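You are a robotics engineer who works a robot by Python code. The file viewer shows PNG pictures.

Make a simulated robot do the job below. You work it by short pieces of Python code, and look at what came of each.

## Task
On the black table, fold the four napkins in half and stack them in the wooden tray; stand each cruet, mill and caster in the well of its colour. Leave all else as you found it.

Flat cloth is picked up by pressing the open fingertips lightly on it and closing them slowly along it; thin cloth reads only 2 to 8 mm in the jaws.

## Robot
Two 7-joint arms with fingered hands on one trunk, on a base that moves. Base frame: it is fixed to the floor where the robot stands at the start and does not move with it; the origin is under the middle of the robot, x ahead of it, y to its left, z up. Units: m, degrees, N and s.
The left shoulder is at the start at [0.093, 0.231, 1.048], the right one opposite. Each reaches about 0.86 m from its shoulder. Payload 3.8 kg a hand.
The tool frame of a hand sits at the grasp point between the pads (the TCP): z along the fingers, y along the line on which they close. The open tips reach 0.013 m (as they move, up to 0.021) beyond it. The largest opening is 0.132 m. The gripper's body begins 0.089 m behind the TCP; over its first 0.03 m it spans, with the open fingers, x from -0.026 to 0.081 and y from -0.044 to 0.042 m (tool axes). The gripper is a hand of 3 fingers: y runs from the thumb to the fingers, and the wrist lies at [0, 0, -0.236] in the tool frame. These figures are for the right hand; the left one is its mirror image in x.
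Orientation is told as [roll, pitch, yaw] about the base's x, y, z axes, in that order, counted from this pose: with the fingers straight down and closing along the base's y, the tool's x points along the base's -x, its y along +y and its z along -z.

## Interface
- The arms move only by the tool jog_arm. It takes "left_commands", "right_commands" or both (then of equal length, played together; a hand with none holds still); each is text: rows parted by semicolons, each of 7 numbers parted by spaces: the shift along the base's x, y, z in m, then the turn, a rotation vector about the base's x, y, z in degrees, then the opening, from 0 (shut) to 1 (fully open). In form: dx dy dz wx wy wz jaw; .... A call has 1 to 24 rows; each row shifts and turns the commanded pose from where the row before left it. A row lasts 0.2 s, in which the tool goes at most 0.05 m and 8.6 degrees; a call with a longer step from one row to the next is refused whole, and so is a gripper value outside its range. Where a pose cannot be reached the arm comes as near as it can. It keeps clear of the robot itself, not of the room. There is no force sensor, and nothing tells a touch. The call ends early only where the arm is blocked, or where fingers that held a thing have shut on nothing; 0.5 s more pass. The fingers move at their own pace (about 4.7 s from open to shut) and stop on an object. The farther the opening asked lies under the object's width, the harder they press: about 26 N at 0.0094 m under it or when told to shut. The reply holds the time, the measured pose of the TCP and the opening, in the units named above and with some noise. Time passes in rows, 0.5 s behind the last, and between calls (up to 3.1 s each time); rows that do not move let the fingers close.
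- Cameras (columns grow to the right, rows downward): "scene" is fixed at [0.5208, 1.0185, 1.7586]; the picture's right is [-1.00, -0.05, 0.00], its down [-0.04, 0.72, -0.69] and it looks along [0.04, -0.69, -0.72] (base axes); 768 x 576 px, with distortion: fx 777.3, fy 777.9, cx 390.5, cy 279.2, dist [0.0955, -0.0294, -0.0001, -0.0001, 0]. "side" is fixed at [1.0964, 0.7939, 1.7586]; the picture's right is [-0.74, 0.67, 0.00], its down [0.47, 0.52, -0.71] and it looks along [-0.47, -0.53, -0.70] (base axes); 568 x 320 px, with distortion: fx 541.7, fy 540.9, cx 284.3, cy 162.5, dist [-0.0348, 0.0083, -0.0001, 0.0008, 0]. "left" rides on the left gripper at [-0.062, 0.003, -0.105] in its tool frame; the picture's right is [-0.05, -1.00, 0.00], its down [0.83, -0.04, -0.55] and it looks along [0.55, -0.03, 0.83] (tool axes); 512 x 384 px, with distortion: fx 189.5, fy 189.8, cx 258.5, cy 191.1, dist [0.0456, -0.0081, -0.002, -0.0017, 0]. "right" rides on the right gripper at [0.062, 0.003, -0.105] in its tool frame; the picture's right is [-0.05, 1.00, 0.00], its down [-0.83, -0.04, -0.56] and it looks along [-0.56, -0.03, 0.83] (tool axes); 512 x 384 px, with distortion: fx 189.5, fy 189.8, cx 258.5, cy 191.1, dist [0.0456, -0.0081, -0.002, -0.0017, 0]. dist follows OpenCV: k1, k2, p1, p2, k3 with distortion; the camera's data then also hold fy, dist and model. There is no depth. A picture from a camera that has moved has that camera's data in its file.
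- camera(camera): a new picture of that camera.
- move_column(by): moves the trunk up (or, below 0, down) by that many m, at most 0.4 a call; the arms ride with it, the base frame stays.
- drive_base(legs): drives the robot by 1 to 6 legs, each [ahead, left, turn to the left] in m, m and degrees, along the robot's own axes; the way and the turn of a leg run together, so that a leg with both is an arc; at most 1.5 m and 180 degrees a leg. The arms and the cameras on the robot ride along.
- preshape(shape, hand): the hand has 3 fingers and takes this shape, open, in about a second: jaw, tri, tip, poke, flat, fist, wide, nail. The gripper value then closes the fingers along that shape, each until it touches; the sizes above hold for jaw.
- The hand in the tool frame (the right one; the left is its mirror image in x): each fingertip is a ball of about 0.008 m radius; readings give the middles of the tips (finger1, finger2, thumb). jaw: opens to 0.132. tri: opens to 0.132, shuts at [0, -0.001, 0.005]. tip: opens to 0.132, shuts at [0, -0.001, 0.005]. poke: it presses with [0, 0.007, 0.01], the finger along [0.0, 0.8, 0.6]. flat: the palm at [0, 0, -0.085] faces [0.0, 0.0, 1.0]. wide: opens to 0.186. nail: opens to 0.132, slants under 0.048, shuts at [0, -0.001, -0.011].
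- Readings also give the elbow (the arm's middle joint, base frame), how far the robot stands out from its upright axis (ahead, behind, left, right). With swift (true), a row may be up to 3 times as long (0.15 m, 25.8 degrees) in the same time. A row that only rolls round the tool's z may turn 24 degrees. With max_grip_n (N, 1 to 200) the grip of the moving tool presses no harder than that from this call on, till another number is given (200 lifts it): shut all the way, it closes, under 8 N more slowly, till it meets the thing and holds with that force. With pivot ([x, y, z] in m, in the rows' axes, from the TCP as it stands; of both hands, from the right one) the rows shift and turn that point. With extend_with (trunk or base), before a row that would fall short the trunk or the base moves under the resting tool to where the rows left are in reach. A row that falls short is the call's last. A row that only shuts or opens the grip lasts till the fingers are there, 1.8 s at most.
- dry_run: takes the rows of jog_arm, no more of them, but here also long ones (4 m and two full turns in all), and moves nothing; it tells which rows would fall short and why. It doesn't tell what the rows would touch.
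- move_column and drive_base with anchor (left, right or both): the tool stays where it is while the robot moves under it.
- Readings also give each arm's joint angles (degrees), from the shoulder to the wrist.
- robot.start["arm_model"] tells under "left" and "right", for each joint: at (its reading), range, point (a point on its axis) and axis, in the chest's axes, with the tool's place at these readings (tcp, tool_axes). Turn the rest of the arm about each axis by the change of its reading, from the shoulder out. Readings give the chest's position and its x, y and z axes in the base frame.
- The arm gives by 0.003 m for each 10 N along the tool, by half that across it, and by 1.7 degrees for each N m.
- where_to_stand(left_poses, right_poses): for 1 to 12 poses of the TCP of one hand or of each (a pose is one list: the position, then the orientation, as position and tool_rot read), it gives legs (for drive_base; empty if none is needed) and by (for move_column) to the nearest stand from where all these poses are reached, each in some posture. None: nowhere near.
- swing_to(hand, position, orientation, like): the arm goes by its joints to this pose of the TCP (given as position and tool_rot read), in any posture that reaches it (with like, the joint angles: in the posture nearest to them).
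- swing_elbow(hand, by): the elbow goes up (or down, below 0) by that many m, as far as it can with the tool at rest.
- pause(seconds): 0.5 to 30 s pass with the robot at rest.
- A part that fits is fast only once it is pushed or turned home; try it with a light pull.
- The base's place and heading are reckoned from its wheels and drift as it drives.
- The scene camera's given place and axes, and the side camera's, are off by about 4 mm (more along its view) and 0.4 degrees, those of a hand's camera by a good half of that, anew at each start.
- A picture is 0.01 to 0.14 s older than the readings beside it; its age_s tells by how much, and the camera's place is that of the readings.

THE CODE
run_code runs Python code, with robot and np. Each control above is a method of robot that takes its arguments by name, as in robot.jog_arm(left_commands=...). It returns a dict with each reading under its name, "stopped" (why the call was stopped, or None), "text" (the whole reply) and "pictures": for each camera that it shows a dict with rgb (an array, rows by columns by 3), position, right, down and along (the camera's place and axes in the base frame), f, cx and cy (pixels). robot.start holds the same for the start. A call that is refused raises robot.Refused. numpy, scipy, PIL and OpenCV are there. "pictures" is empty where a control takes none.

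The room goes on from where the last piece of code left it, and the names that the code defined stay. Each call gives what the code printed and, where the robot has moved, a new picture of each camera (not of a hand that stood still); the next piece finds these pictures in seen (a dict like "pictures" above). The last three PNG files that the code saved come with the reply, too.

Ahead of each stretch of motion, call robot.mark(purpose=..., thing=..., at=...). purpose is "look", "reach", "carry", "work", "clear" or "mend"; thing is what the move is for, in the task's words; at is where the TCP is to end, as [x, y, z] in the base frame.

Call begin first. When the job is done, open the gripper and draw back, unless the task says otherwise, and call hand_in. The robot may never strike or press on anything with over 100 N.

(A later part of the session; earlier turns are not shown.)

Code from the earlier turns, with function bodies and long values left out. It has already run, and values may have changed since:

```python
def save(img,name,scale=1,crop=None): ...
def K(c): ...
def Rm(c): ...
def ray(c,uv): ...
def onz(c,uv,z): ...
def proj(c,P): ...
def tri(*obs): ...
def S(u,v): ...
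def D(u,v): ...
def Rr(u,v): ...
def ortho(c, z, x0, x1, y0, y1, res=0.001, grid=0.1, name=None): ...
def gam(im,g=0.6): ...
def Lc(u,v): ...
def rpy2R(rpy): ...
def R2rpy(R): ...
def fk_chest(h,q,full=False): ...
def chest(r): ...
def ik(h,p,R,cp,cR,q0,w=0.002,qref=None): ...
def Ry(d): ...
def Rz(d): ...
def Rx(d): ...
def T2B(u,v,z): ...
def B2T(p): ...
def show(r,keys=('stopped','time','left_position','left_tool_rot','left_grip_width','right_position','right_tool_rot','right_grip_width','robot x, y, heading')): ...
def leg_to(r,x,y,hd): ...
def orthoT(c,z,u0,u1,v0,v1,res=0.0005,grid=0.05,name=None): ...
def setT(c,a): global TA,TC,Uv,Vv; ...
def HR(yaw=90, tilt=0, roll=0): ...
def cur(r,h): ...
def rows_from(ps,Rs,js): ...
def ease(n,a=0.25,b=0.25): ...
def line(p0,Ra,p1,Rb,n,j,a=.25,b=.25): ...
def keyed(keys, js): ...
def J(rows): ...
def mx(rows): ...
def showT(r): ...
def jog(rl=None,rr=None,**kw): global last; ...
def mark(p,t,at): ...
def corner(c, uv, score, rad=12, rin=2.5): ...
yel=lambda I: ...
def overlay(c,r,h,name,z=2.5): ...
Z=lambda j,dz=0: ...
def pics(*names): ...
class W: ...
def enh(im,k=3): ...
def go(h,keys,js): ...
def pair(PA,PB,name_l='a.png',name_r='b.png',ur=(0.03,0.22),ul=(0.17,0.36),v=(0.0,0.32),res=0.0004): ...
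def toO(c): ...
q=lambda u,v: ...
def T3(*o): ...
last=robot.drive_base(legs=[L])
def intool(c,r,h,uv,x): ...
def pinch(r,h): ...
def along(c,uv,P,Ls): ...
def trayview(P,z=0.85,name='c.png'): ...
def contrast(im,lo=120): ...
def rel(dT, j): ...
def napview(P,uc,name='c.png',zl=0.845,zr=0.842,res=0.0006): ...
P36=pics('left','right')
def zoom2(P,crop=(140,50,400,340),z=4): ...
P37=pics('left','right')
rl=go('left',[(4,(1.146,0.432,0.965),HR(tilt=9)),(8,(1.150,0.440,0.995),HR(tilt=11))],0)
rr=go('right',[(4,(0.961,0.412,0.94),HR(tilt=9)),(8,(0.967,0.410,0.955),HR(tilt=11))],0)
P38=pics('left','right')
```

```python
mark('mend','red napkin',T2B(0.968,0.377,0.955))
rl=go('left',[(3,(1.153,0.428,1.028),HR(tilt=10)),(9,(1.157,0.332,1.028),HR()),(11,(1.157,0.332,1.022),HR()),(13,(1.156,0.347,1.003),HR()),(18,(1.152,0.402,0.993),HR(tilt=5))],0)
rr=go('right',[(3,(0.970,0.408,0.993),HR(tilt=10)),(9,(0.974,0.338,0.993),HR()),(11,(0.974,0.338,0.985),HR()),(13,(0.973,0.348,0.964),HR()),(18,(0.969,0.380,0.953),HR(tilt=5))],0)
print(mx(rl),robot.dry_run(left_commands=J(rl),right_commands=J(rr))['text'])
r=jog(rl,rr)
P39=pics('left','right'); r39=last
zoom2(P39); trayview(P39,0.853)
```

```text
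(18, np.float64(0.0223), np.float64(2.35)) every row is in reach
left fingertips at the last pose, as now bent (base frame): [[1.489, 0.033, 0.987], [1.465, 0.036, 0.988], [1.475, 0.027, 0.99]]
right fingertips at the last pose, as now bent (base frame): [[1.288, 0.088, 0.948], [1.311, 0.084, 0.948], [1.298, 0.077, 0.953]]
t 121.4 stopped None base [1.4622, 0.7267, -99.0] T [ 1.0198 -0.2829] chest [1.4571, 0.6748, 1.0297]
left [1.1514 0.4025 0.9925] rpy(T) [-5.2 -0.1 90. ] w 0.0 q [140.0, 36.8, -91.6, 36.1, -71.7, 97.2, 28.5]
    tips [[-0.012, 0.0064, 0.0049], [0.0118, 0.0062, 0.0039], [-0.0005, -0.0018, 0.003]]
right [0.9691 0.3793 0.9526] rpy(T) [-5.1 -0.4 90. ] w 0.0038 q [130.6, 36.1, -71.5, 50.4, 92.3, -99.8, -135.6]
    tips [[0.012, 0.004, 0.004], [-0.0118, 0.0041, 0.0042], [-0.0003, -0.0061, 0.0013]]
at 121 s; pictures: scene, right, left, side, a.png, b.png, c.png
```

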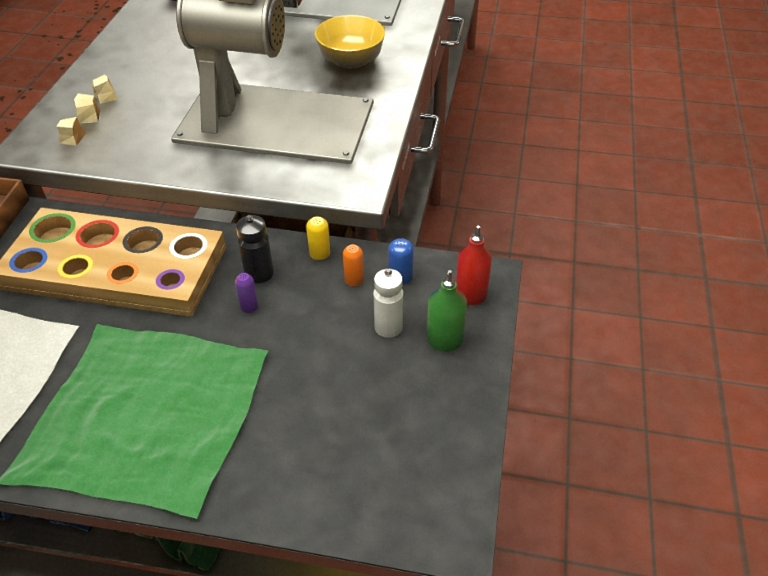

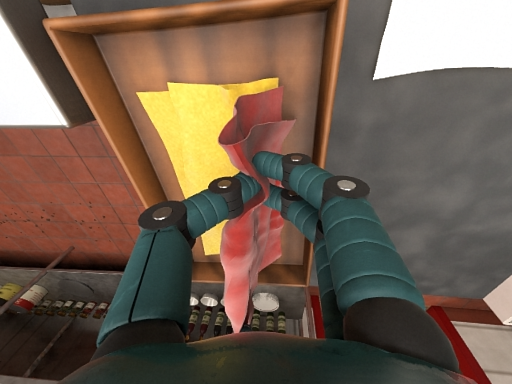

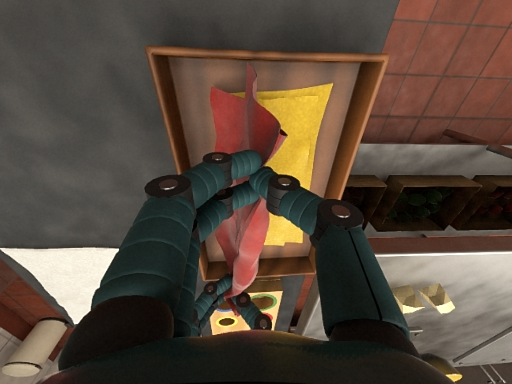

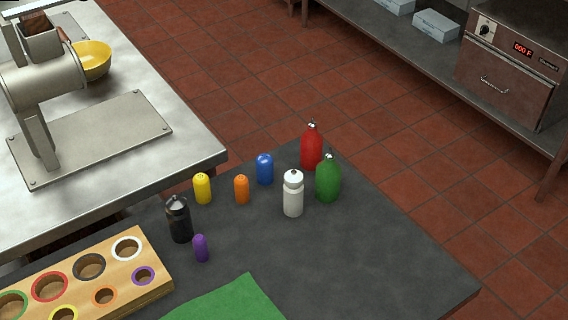

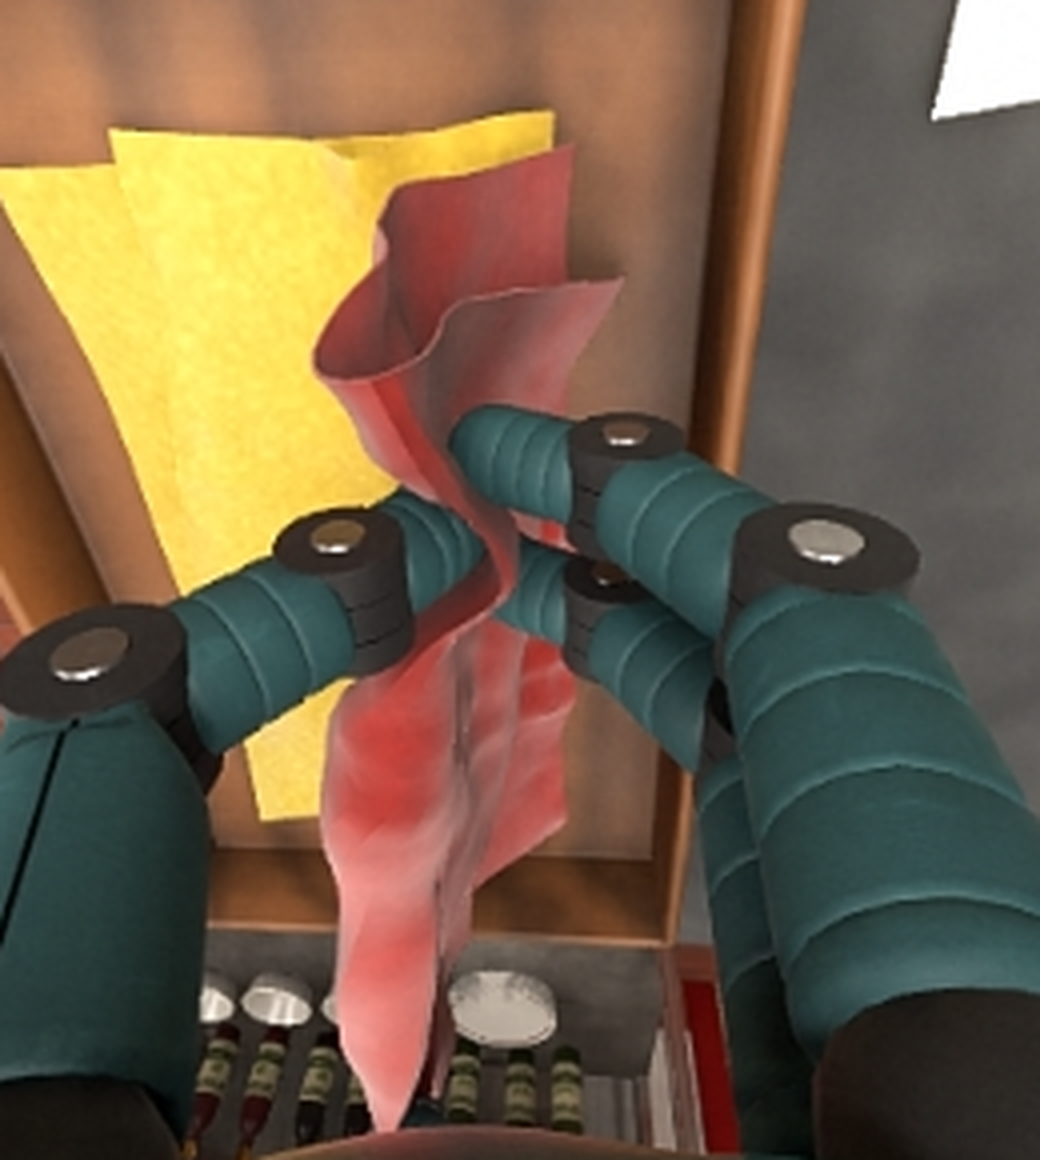

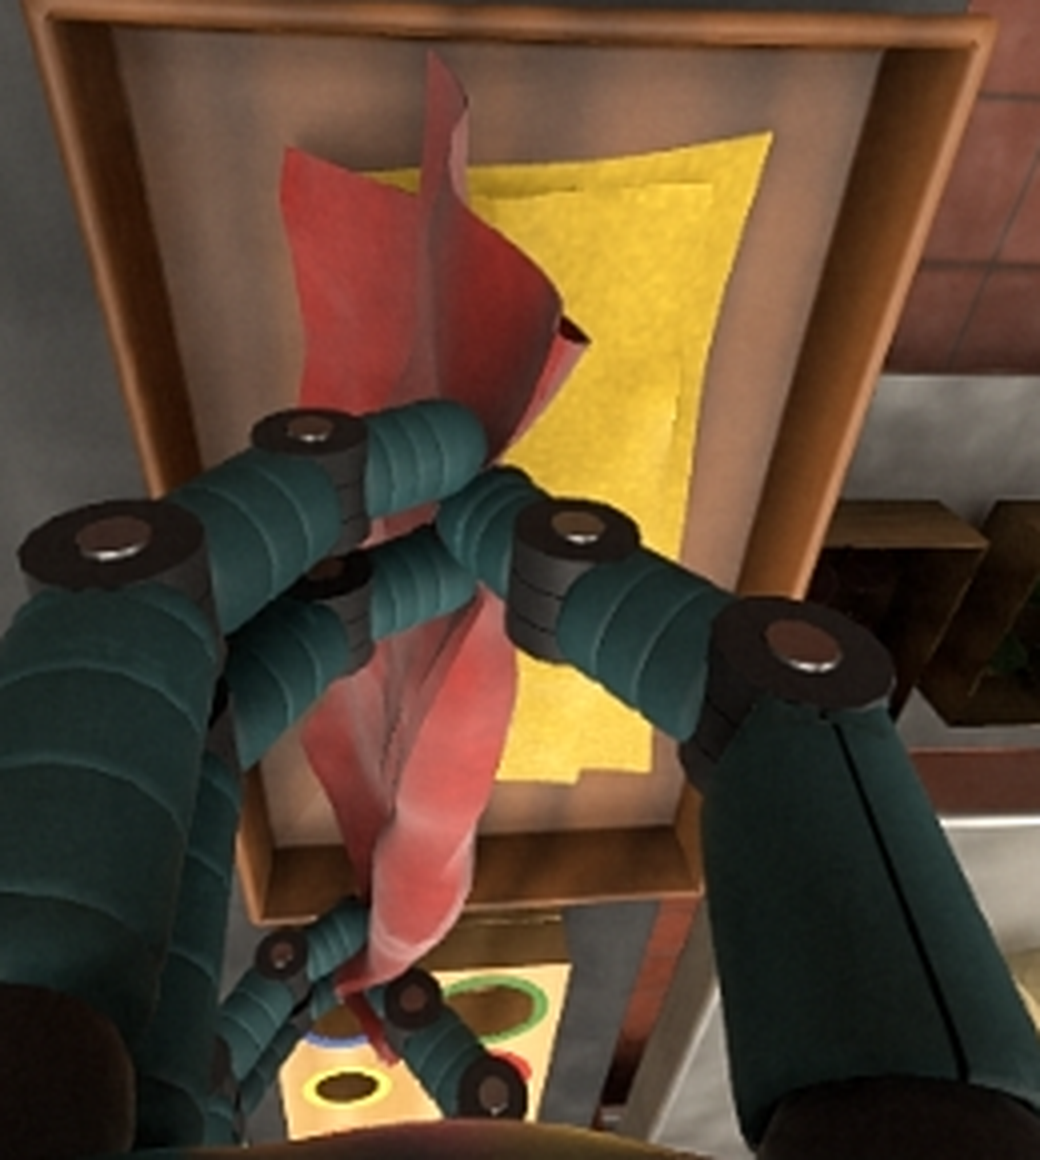

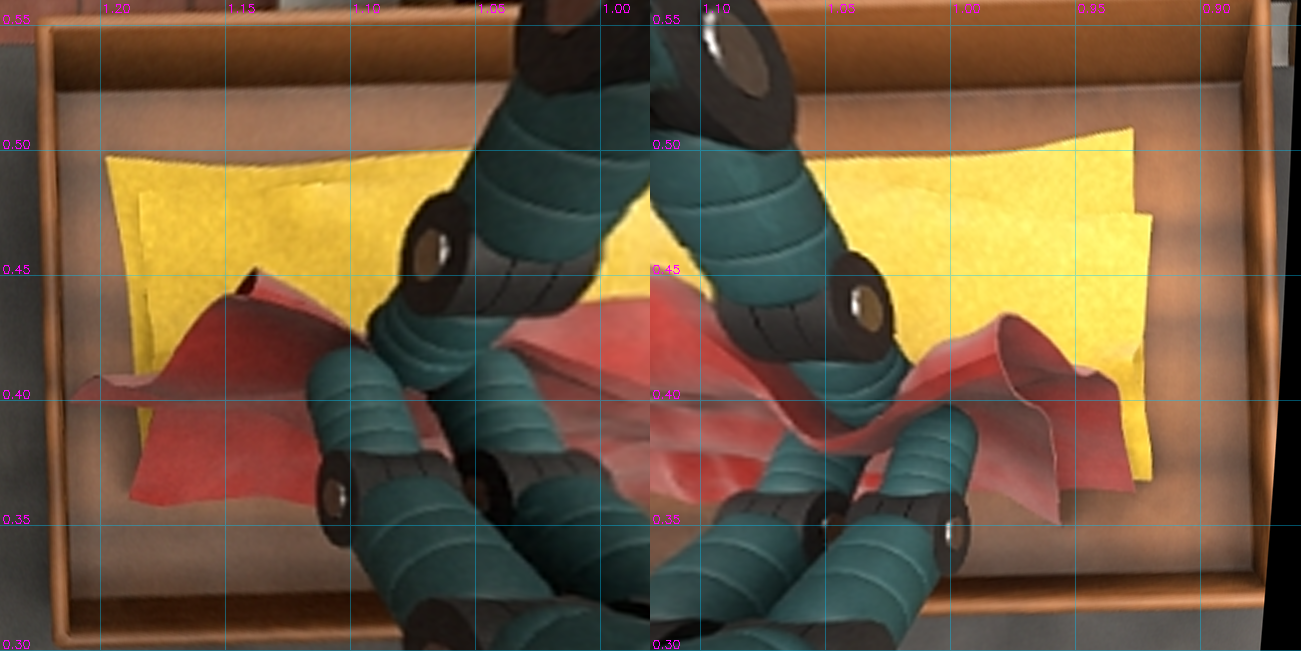

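```python
mark('carry','red napkin',T2B(0.954,0.442,0.885))
rl=go('left',[(5,(1.139,0.367,0.966),HR(tilt=4)),(7,(1.139,0.376,0.950),HR(tilt=5)),(10,(1.139,0.403,0.924),HR(tilt=8)),(15,(1.139,0.445,0.892),HR(tilt=14))],0)
rr=go('right',[(5,(0.955,0.389,0.948),HR(tilt=4)),(7,(0.955,0.397,0.934),HR(tilt=5)),(10,(0.955,0.415,0.912),HR(tilt=8)),(15,(0.955,0.442,0.885),HR(tilt=14))],0)
print(mx(rl),robot.dry_run(left_commands=J(rl),right_commands=J(rr))['text'])
r=jog(rl,rr)
P40=pics('left','right'); r40=last
zoom2(P40); trayview(P40,0.856)
```

```text
(15, np.float64(0.014), np.float64(1.57)) every row is in reach
left fingertips at the last pose, as now bent (base frame): [[1.469, -0.007, 0.885], [1.445, -0.004, 0.887], [1.456, -0.013, 0.89]]
right fingertips at the last pose, as now bent (base frame): [[1.263, 0.028, 0.88], [1.287, 0.024, 0.88], [1.273, 0.017, 0.885]]
t 124.9 stopped None base [1.4622, 0.7267, -99.0] T [ 1.0198 -0.2829] chest [1.4571, 0.6747, 1.032]
left [1.1398 0.4445 0.8919] rpy(T) [-13.7   0.   90. ] w 0.0 q [131.0, 38.1, -92.8, 46.3, -78.6, 78.8, 35.1]
    tips [[-0.012, 0.0064, 0.0049], [0.0118, 0.0062, 0.0039], [-0.0005, -0.0018, 0.003]]
right [0.9542 0.4421 0.8841] rpy(T) [-14.    0.4  89.8] w 0.0034 q [124.8, 34.0, -75.5, 45.8, 85.0, -85.5, -139.7]
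    tips [[0.012, 0.004, 0.004], [-0.0118, 0.0041, 0.0042], [-0.0003, -0.0061, 0.0013]]
at 125 s; pictures: scene, right, left, side, a.png, b.png, c.png
```

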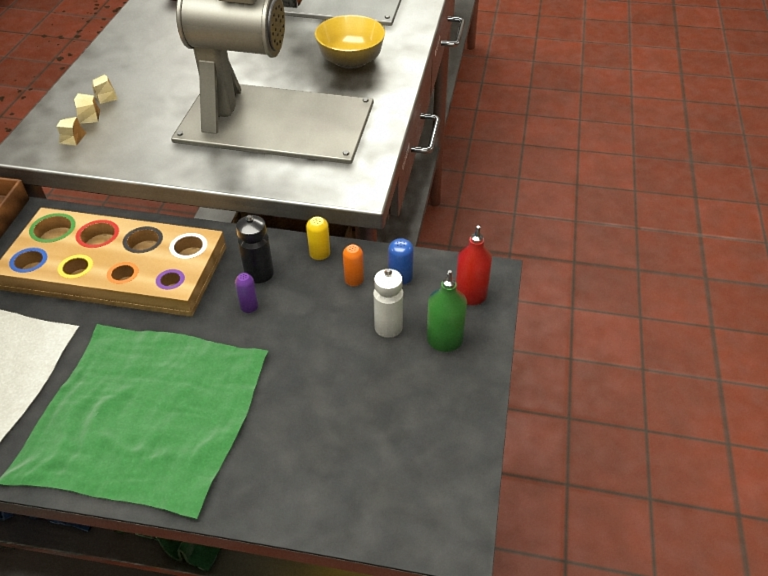

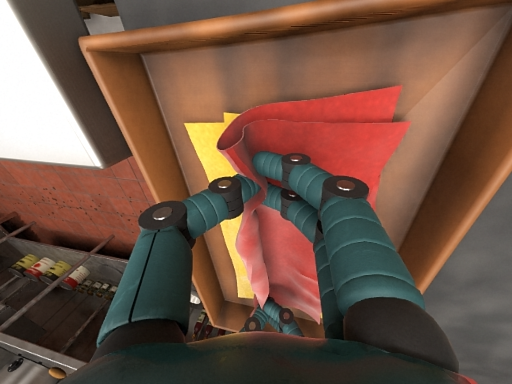

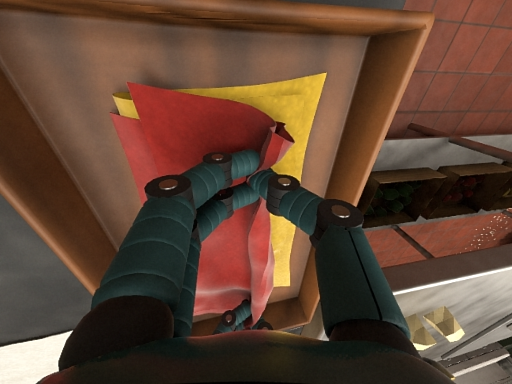

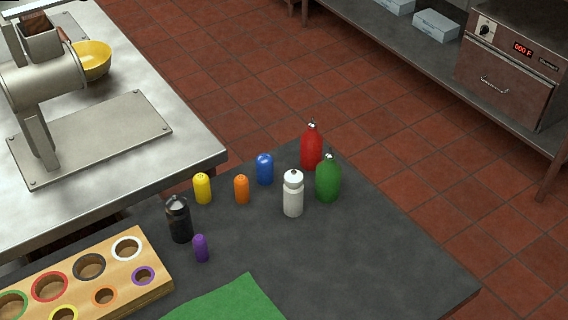

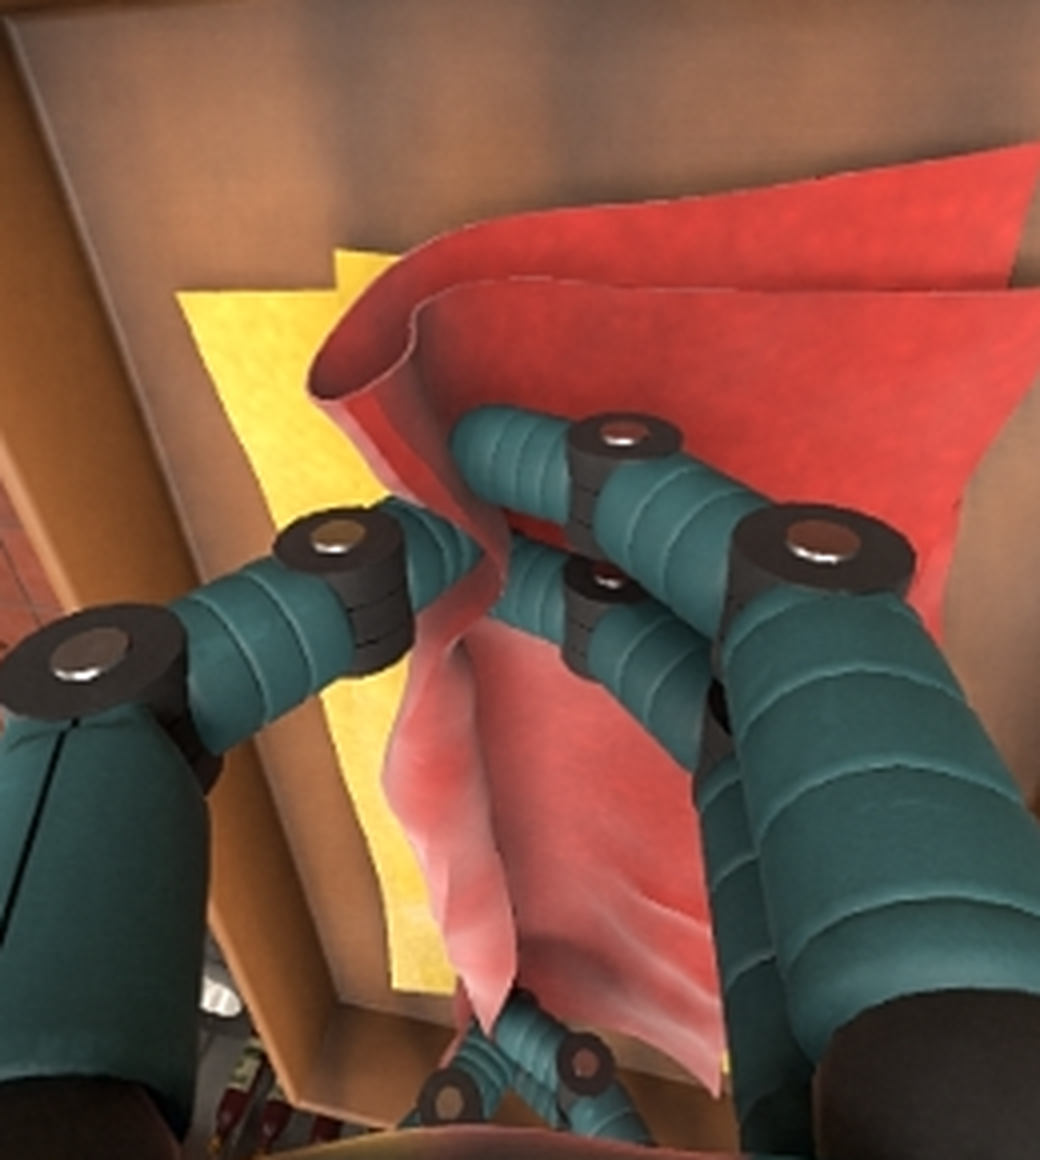

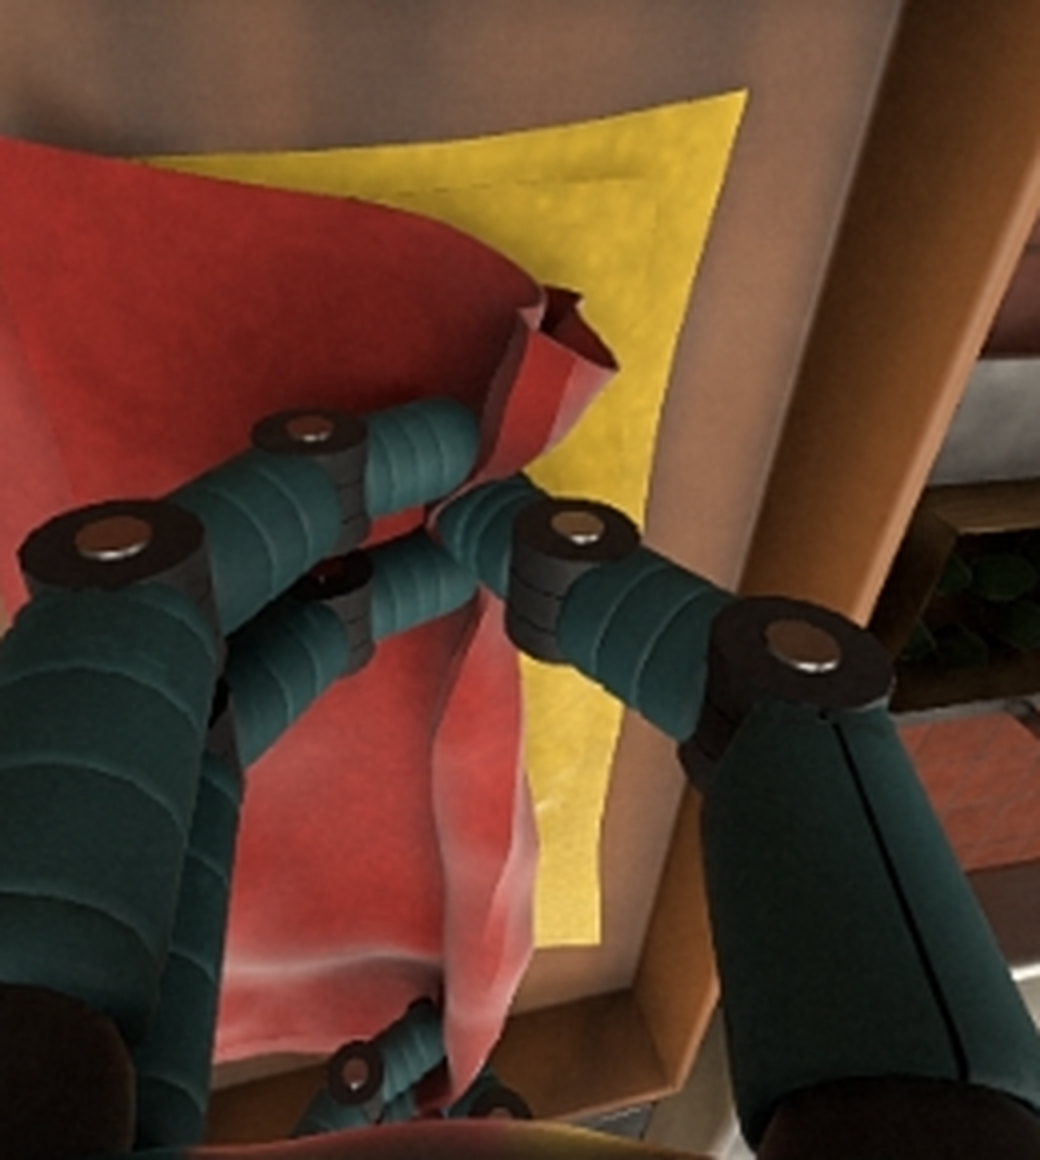

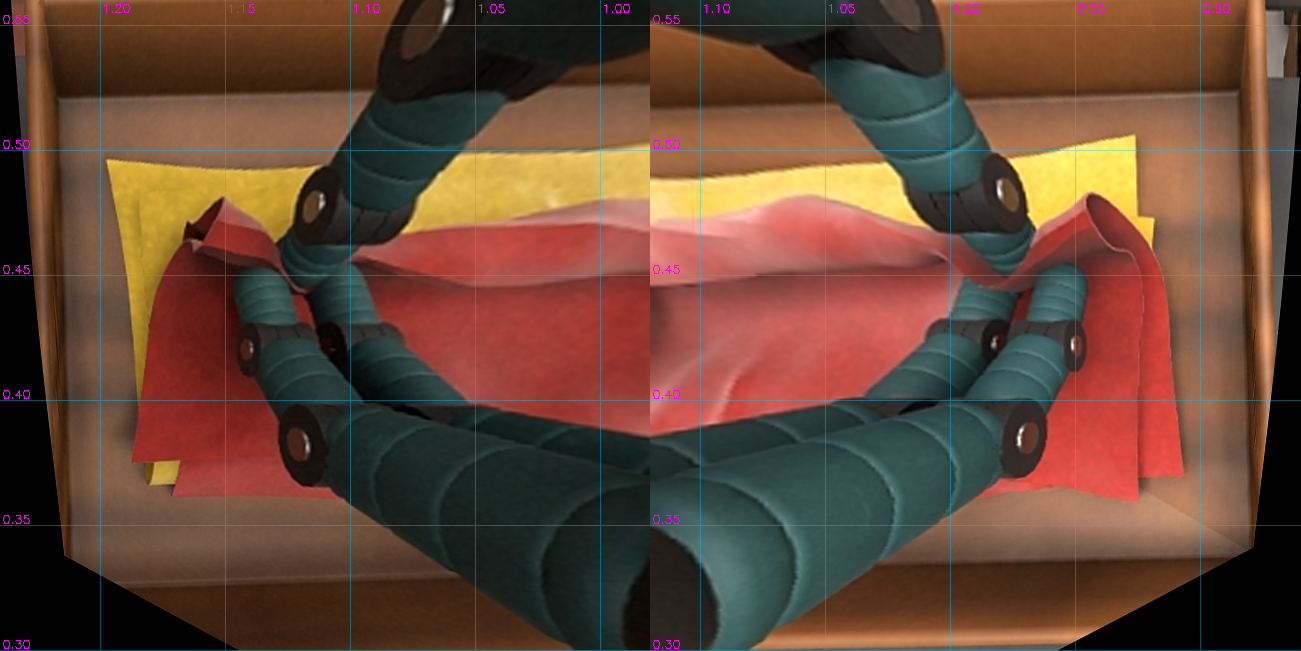

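```python
mark('clear','red napkin',T2B(0.95,0.42,0.96))
W1=0.034/0.132
rl=[Z(W1)]+go('left',[(3,(1.139,0.457,0.898),HR(tilt=17)),(9,(1.135,0.43,0.965),HR(tilt=15))],W1)
rr=[Z(W1)]+go('right',[(3,(0.955,0.458,0.891),HR(tilt=17)),(9,(0.951,0.43,0.96),HR(tilt=15))],W1)
r=jog(rl,rr)
P41=pics('left','right'); r41=last
zoom2(P41,(60,30,420,340),3); trayview(P41,0.856)
```

```text
t 128.1 stopped None base [1.4622, 0.7267, -99.0] T [ 1.0198 -0.2829] chest [1.4573, 0.6745, 1.0288]
left [1.1352 0.4301 0.9658] rpy(T) [-15.2   0.1  90. ] w 0.0355 q [138.3, 40.5, -92.3, 48.7, -77.0, 84.1, 36.6]
    tips [[-0.0122, 0.0245, 0.0055], [0.0114, 0.0248, 0.0052], [-0.0001, -0.0258, 0.0043]]
right [0.9514 0.4297 0.9606] rpy(T) [-15.2  -0.3  90.3] w 0.0341 q [132.1, 37.4, -75.7, 48.1, 88.8, -90.6, -139.6]
    tips [[0.0117, 0.0254, 0.0047], [-0.0122, 0.0253, 0.0052], [-0.0001, -0.0253, 0.0041]]
at 128 s; pictures: scene, right, left, side, a.png, b.png, c.png
```

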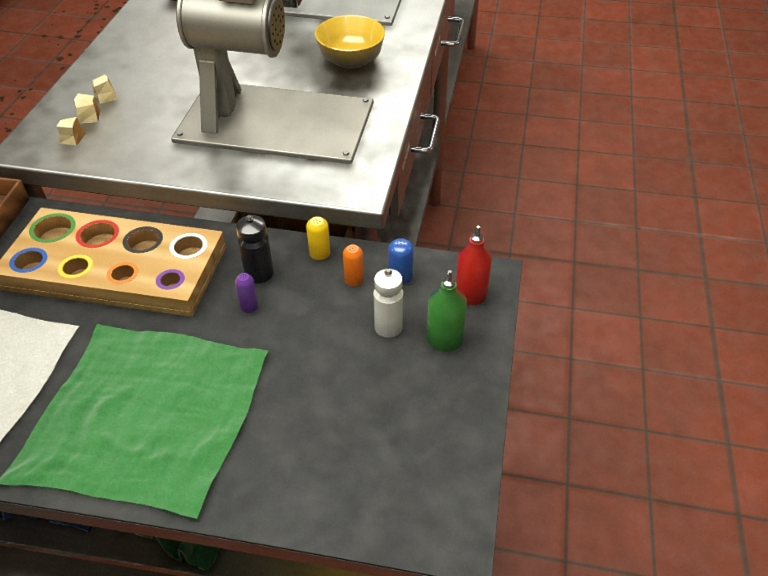

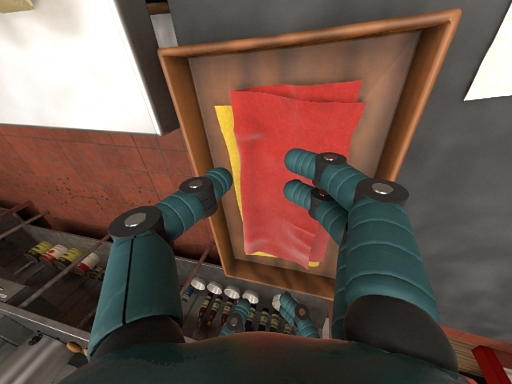

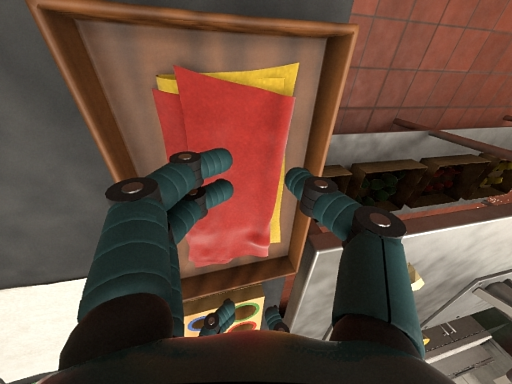

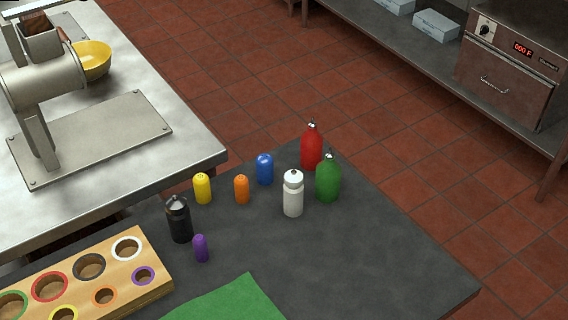

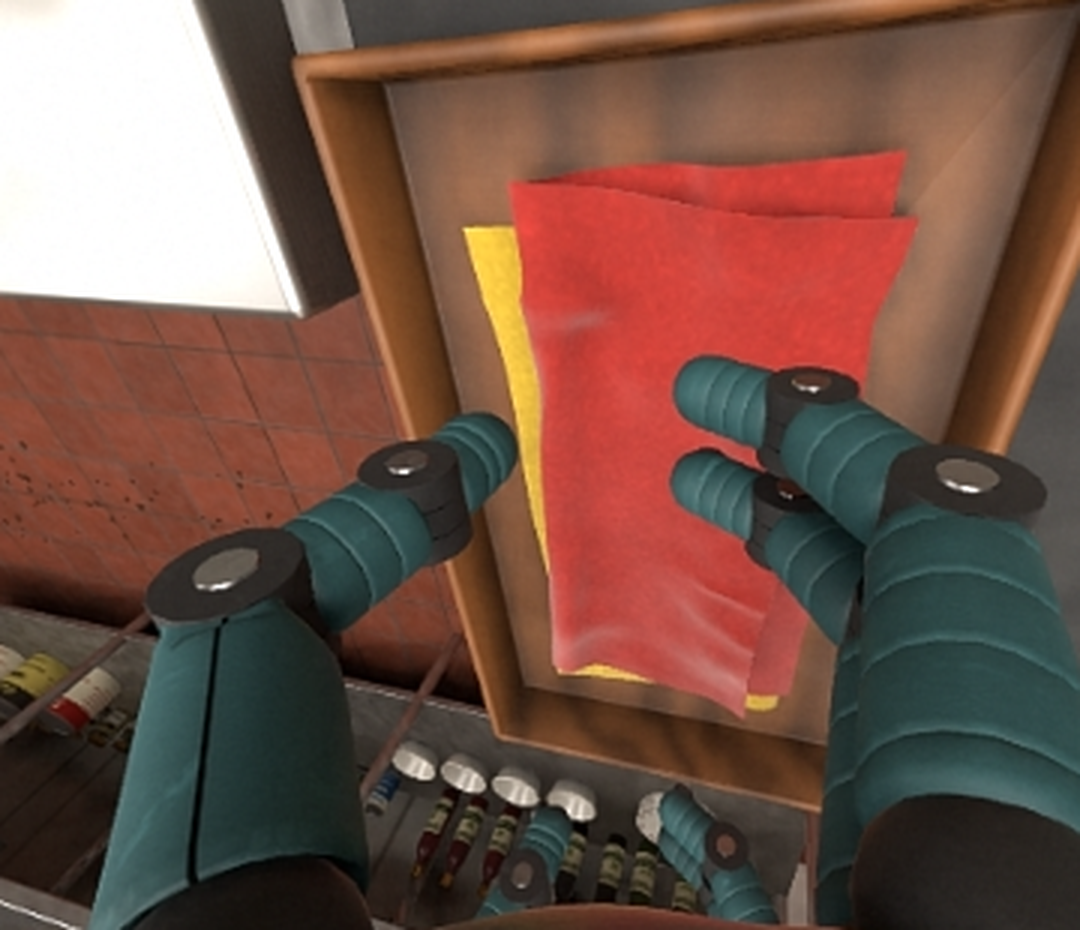

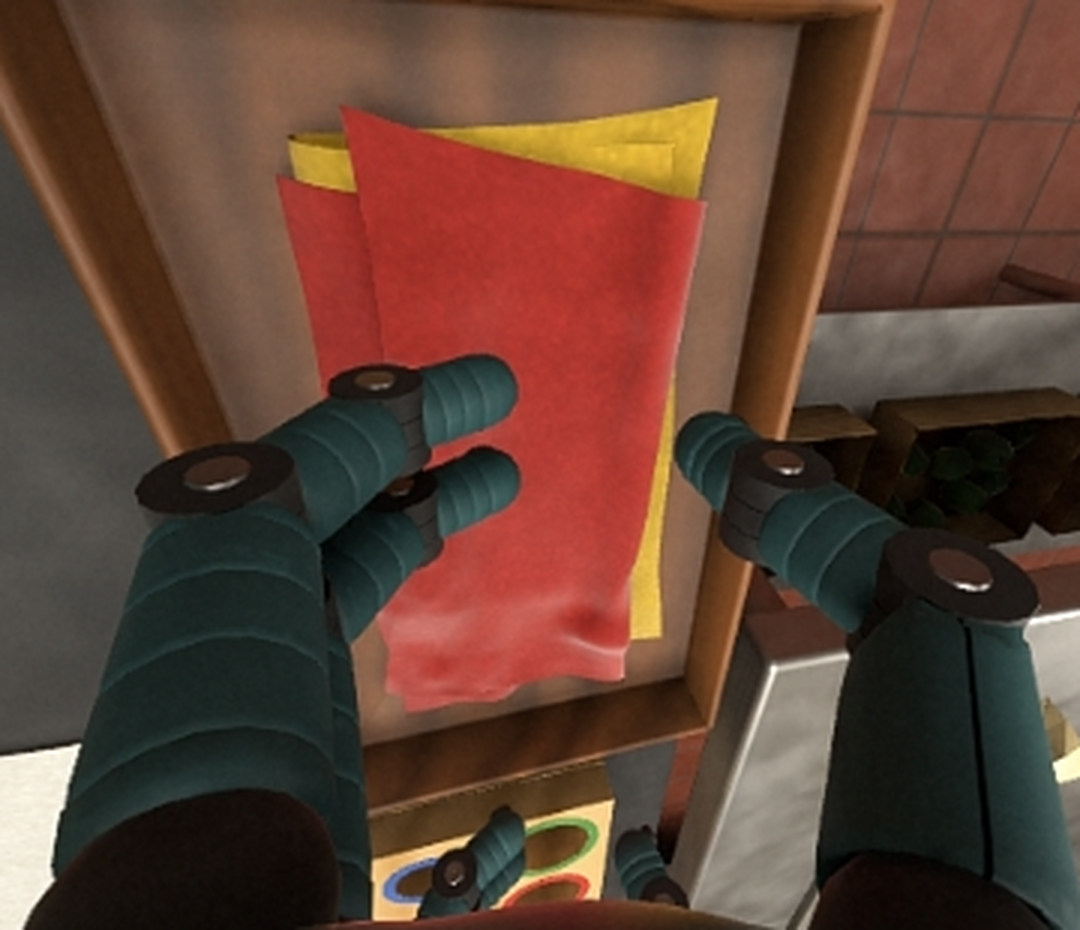

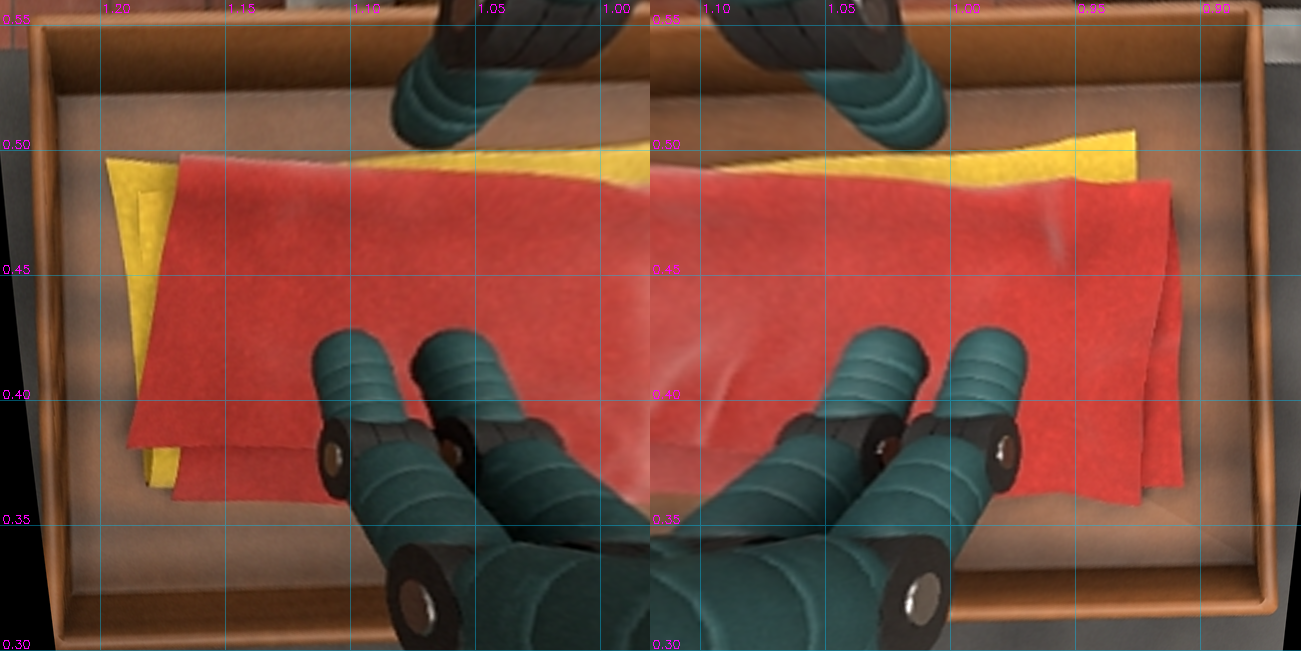

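```python
mark('reach','white napkin',T2B(0.70,0.156,0.85))
W0=0.088/0.132
rl=go('left',[(13,(0.893,0.155,0.92),HR())],W0)
rr=go('right',[(13,(0.700,0.155,0.92),HR())],W0)
rl=line(*cur(last,'left'),T2B(0.893,0.155,0.92),HR(),13,W0); rr=line(*cur(last,'right'),T2B(0.70,0.155,0.92),HR(),13,W0)
print(mx(rl),mx(rr),robot.dry_run(left_commands=J(rl),right_commands=J(rr))['text'])
r=jog(rl,rr)
P42=pics('left','right'); r42=last
napview(P42,0.795)
```

```text
(13, np.float64(0.0378), np.float64(1.56)) (13, np.float64(0.0383), np.float64(1.56)) every row is in reach
left fingertips at the last pose, as now bent (base frame): [[1.279, 0.34, 0.914], [1.255, 0.344, 0.914], [1.258, 0.291, 0.915]]
right fingertips at the last pose, as now bent (base frame): [[1.065, 0.376, 0.915], [1.088, 0.372, 0.915], [1.068, 0.324, 0.916]]
t 131.1 stopped None base [1.4622, 0.7267, -99.0] T [ 1.0198 -0.2829] chest [1.457, 0.6749, 1.0299]
left [0.8929 0.1547 0.9193] rpy(T) [-0.1  0.1 89.9] w 0.0859 q [145.7, 23.5, -87.9, 80.5, -63.7, 83.8, 84.4]
    tips [[-0.0117, 0.052, 0.0055], [0.0119, 0.0525, 0.0057], [-0.0001, -0.0528, 0.0043]]
right [0.6996 0.1555 0.9197] rpy(T) [ 0.   0.1 89.9] w 0.0871 q [115.0, 100.4, -67.3, 118.5, 108.9, -95.5, -132.1]
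    tips [[0.0124, 0.0524, 0.0067], [-0.0126, 0.0527, 0.006], [-0.0001, -0.0537, 0.0035]]
at 131 s; pictures: scene, right, left, side, c.png
```

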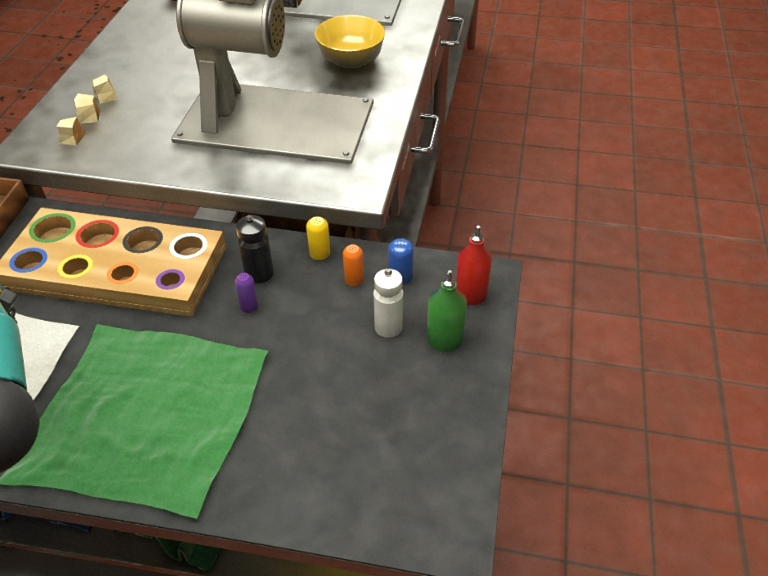

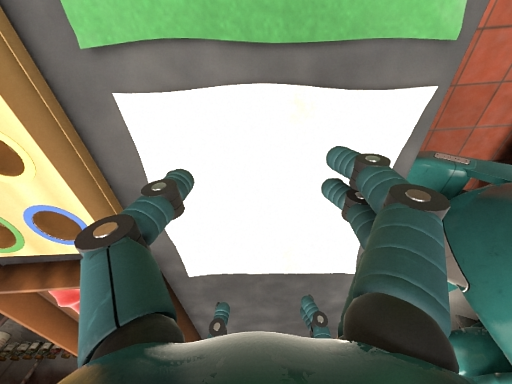

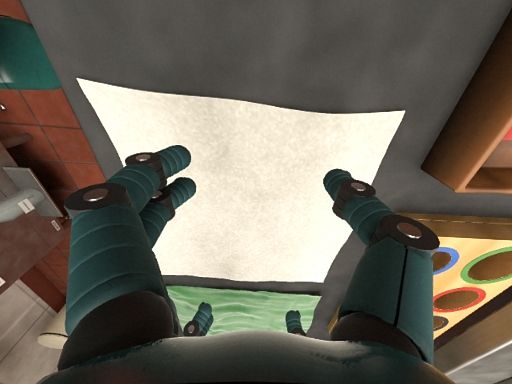

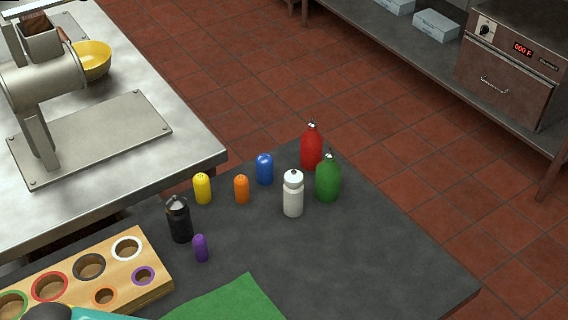

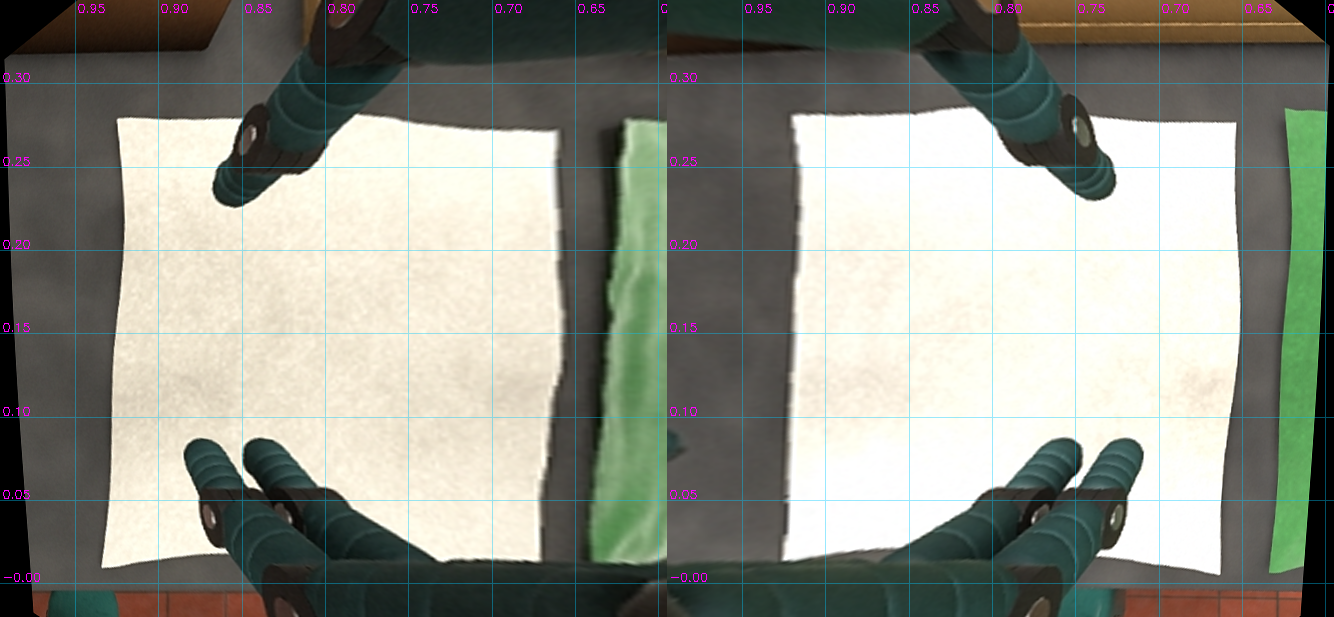

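```python
import inspect
showT(last)
print(W0)
```

```text
t 131.1 stopped None base [1.4622, 0.7267, -99.0] T [ 1.0198 -0.2829] chest [1.457, 0.6749, 1.0299]
left [0.8929 0.1547 0.9193] rpy(T) [-0.1  0.1 89.9] w 0.0859 q [145.7, 23.5, -87.9, 80.5, -63.7, 83.8, 84.4]
    tips [[-0.0117, 0.052, 0.0055], [0.0119, 0.0525, 0.0057], [-0.0001, -0.0528, 0.0043]]
right [0.6996 0.1555 0.9197] rpy(T) [ 0.   0.1 89.9] w 0.0871 q [115.0, 100.4, -67.3, 118.5, 108.9, -95.5, -132.1]
    tips [[0.0124, 0.0524, 0.0067], [-0.0126, 0.0527, 0.006], [-0.0001, -0.0537, 0.0035]]
0.6666666666666666
at 131 s; pictures: none, as the robot has not moved
```

```python
P=pics('left','right','scene','side')
napview(P,0.79)
save(P['scene']['rgb'],'a.png',1.5);save(np.hstack([P['left']['rgb'],P['right']['rgb']]),'b.png',1.5)
```

```text
at 131 s; pictures: c.png, a.png, b.png
```

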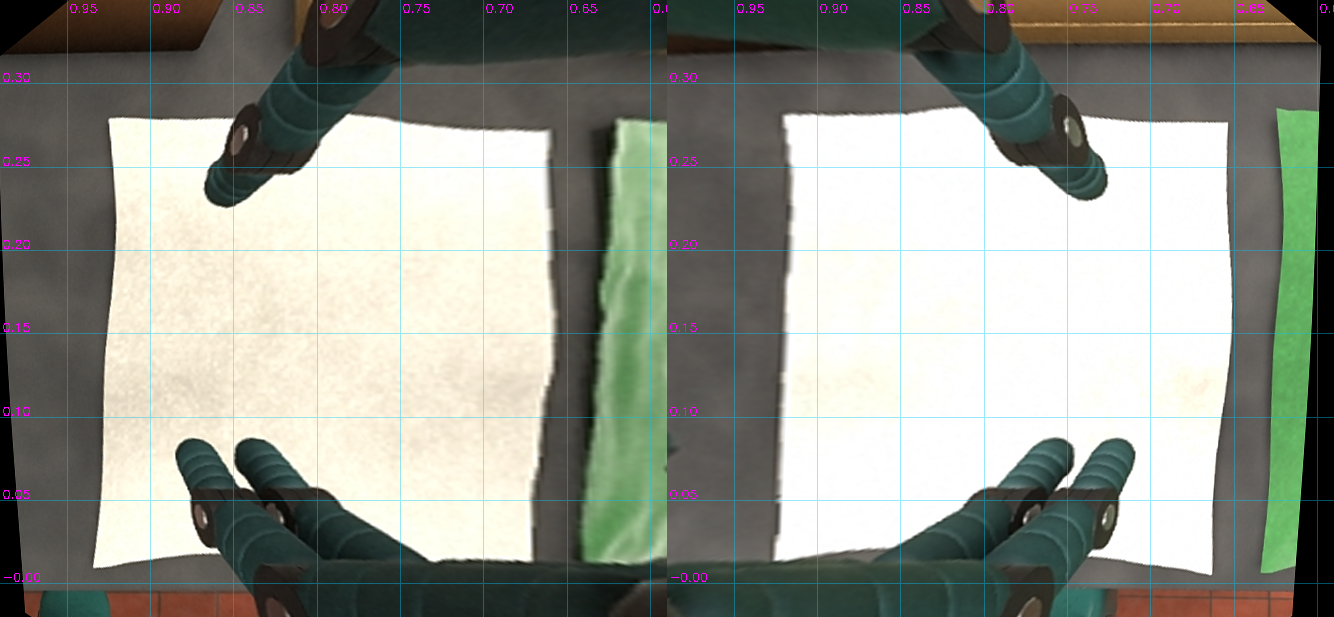

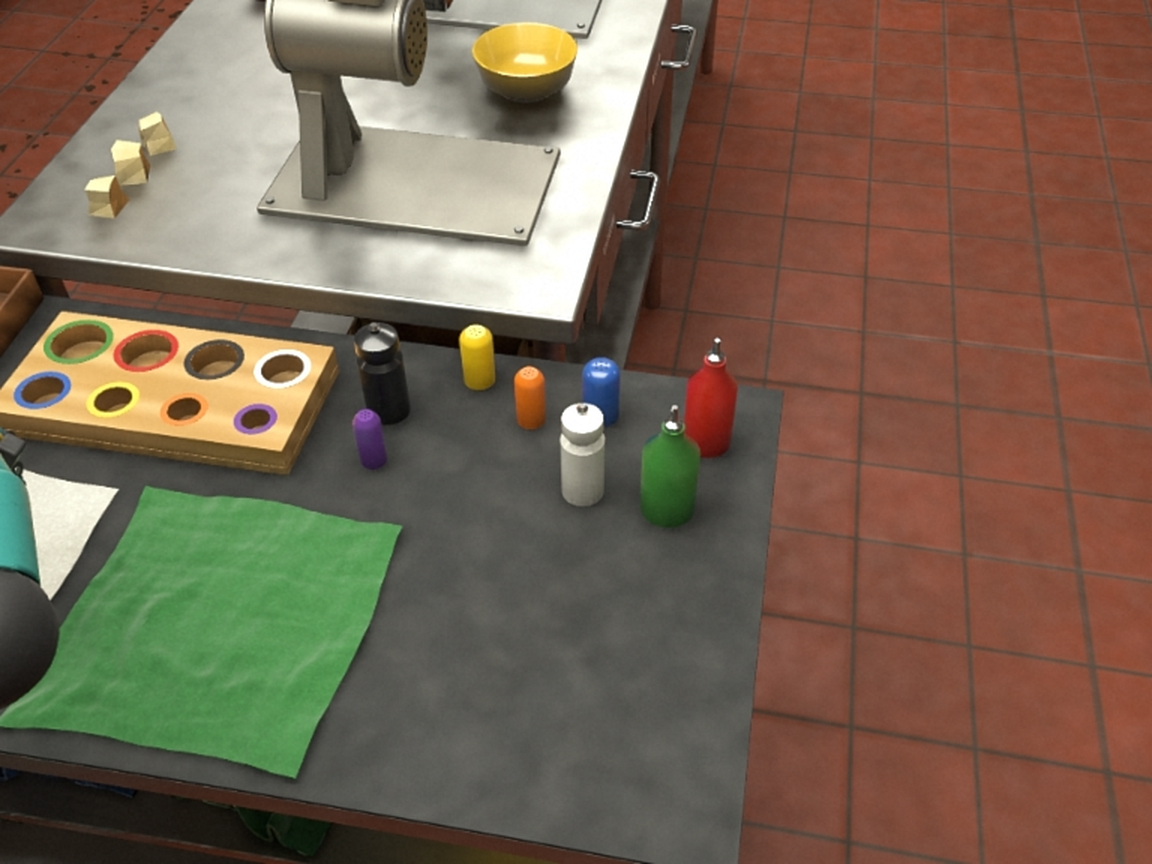

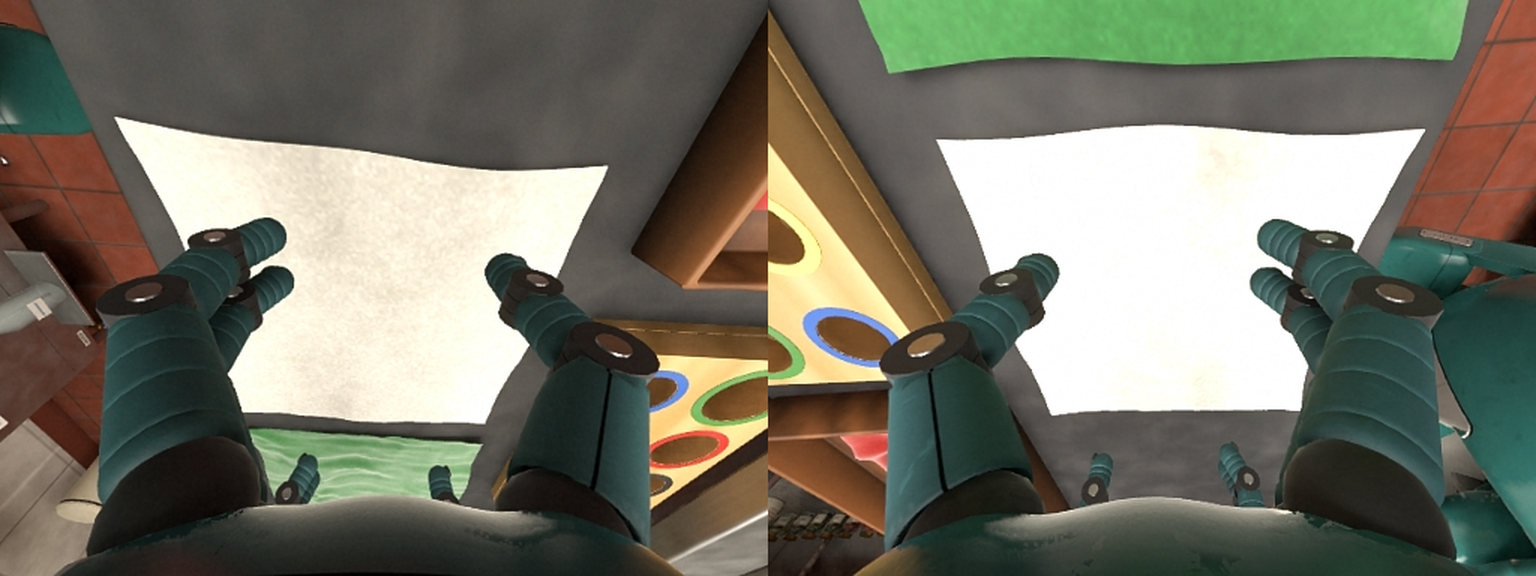

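```python
ZL=0.8535;ZR=0.849
pl=T2B(0.888,0.154,ZL);pr=T2B(0.689,0.151,ZR)
mark('reach','white napkin',pl)
a=cur(last,'left');b=cur(last,'right')
jog(line(a[0],a[1],pl,HR(),7,W0,a=.2,b=.7),line(b[0],b[1],pr,HR(),7,W0,a=.2,b=.7))
print(B2T(last['left_position'])[2]-ZL,B2T(last['right_position'])[2]-ZR)
```

```text
t 133.0 stopped None base [1.4622, 0.7267, -99.0] T [ 1.0198 -0.2829] chest [1.4575, 0.6752, 1.03]
left [0.8883 0.154  0.8563] rpy(T) [ 0.1 -0.1 89.9] w 0.0857 q [140.8, 20.9, -91.2, 82.1, -68.1, 78.4, 86.4]
    tips [[-0.0117, 0.052, 0.0055], [0.012, 0.0508, 0.005], [-0.0001, -0.0528, 0.0043]]
right [0.69   0.1509 0.8522] rpy(T) [ 0.3  0.  89.9] w 0.0869 q [106.3, 102.1, -70.7, 122.1, 103.0, -85.4, -133.4]
    tips [[0.0121, 0.0517, 0.0049], [-0.0126, 0.0527, 0.006], [-0.0001, -0.0537, 0.0035]]
0.0027999999999999137 0.0031999999999999806
at 133 s; pictures: scene, right, left, side
```

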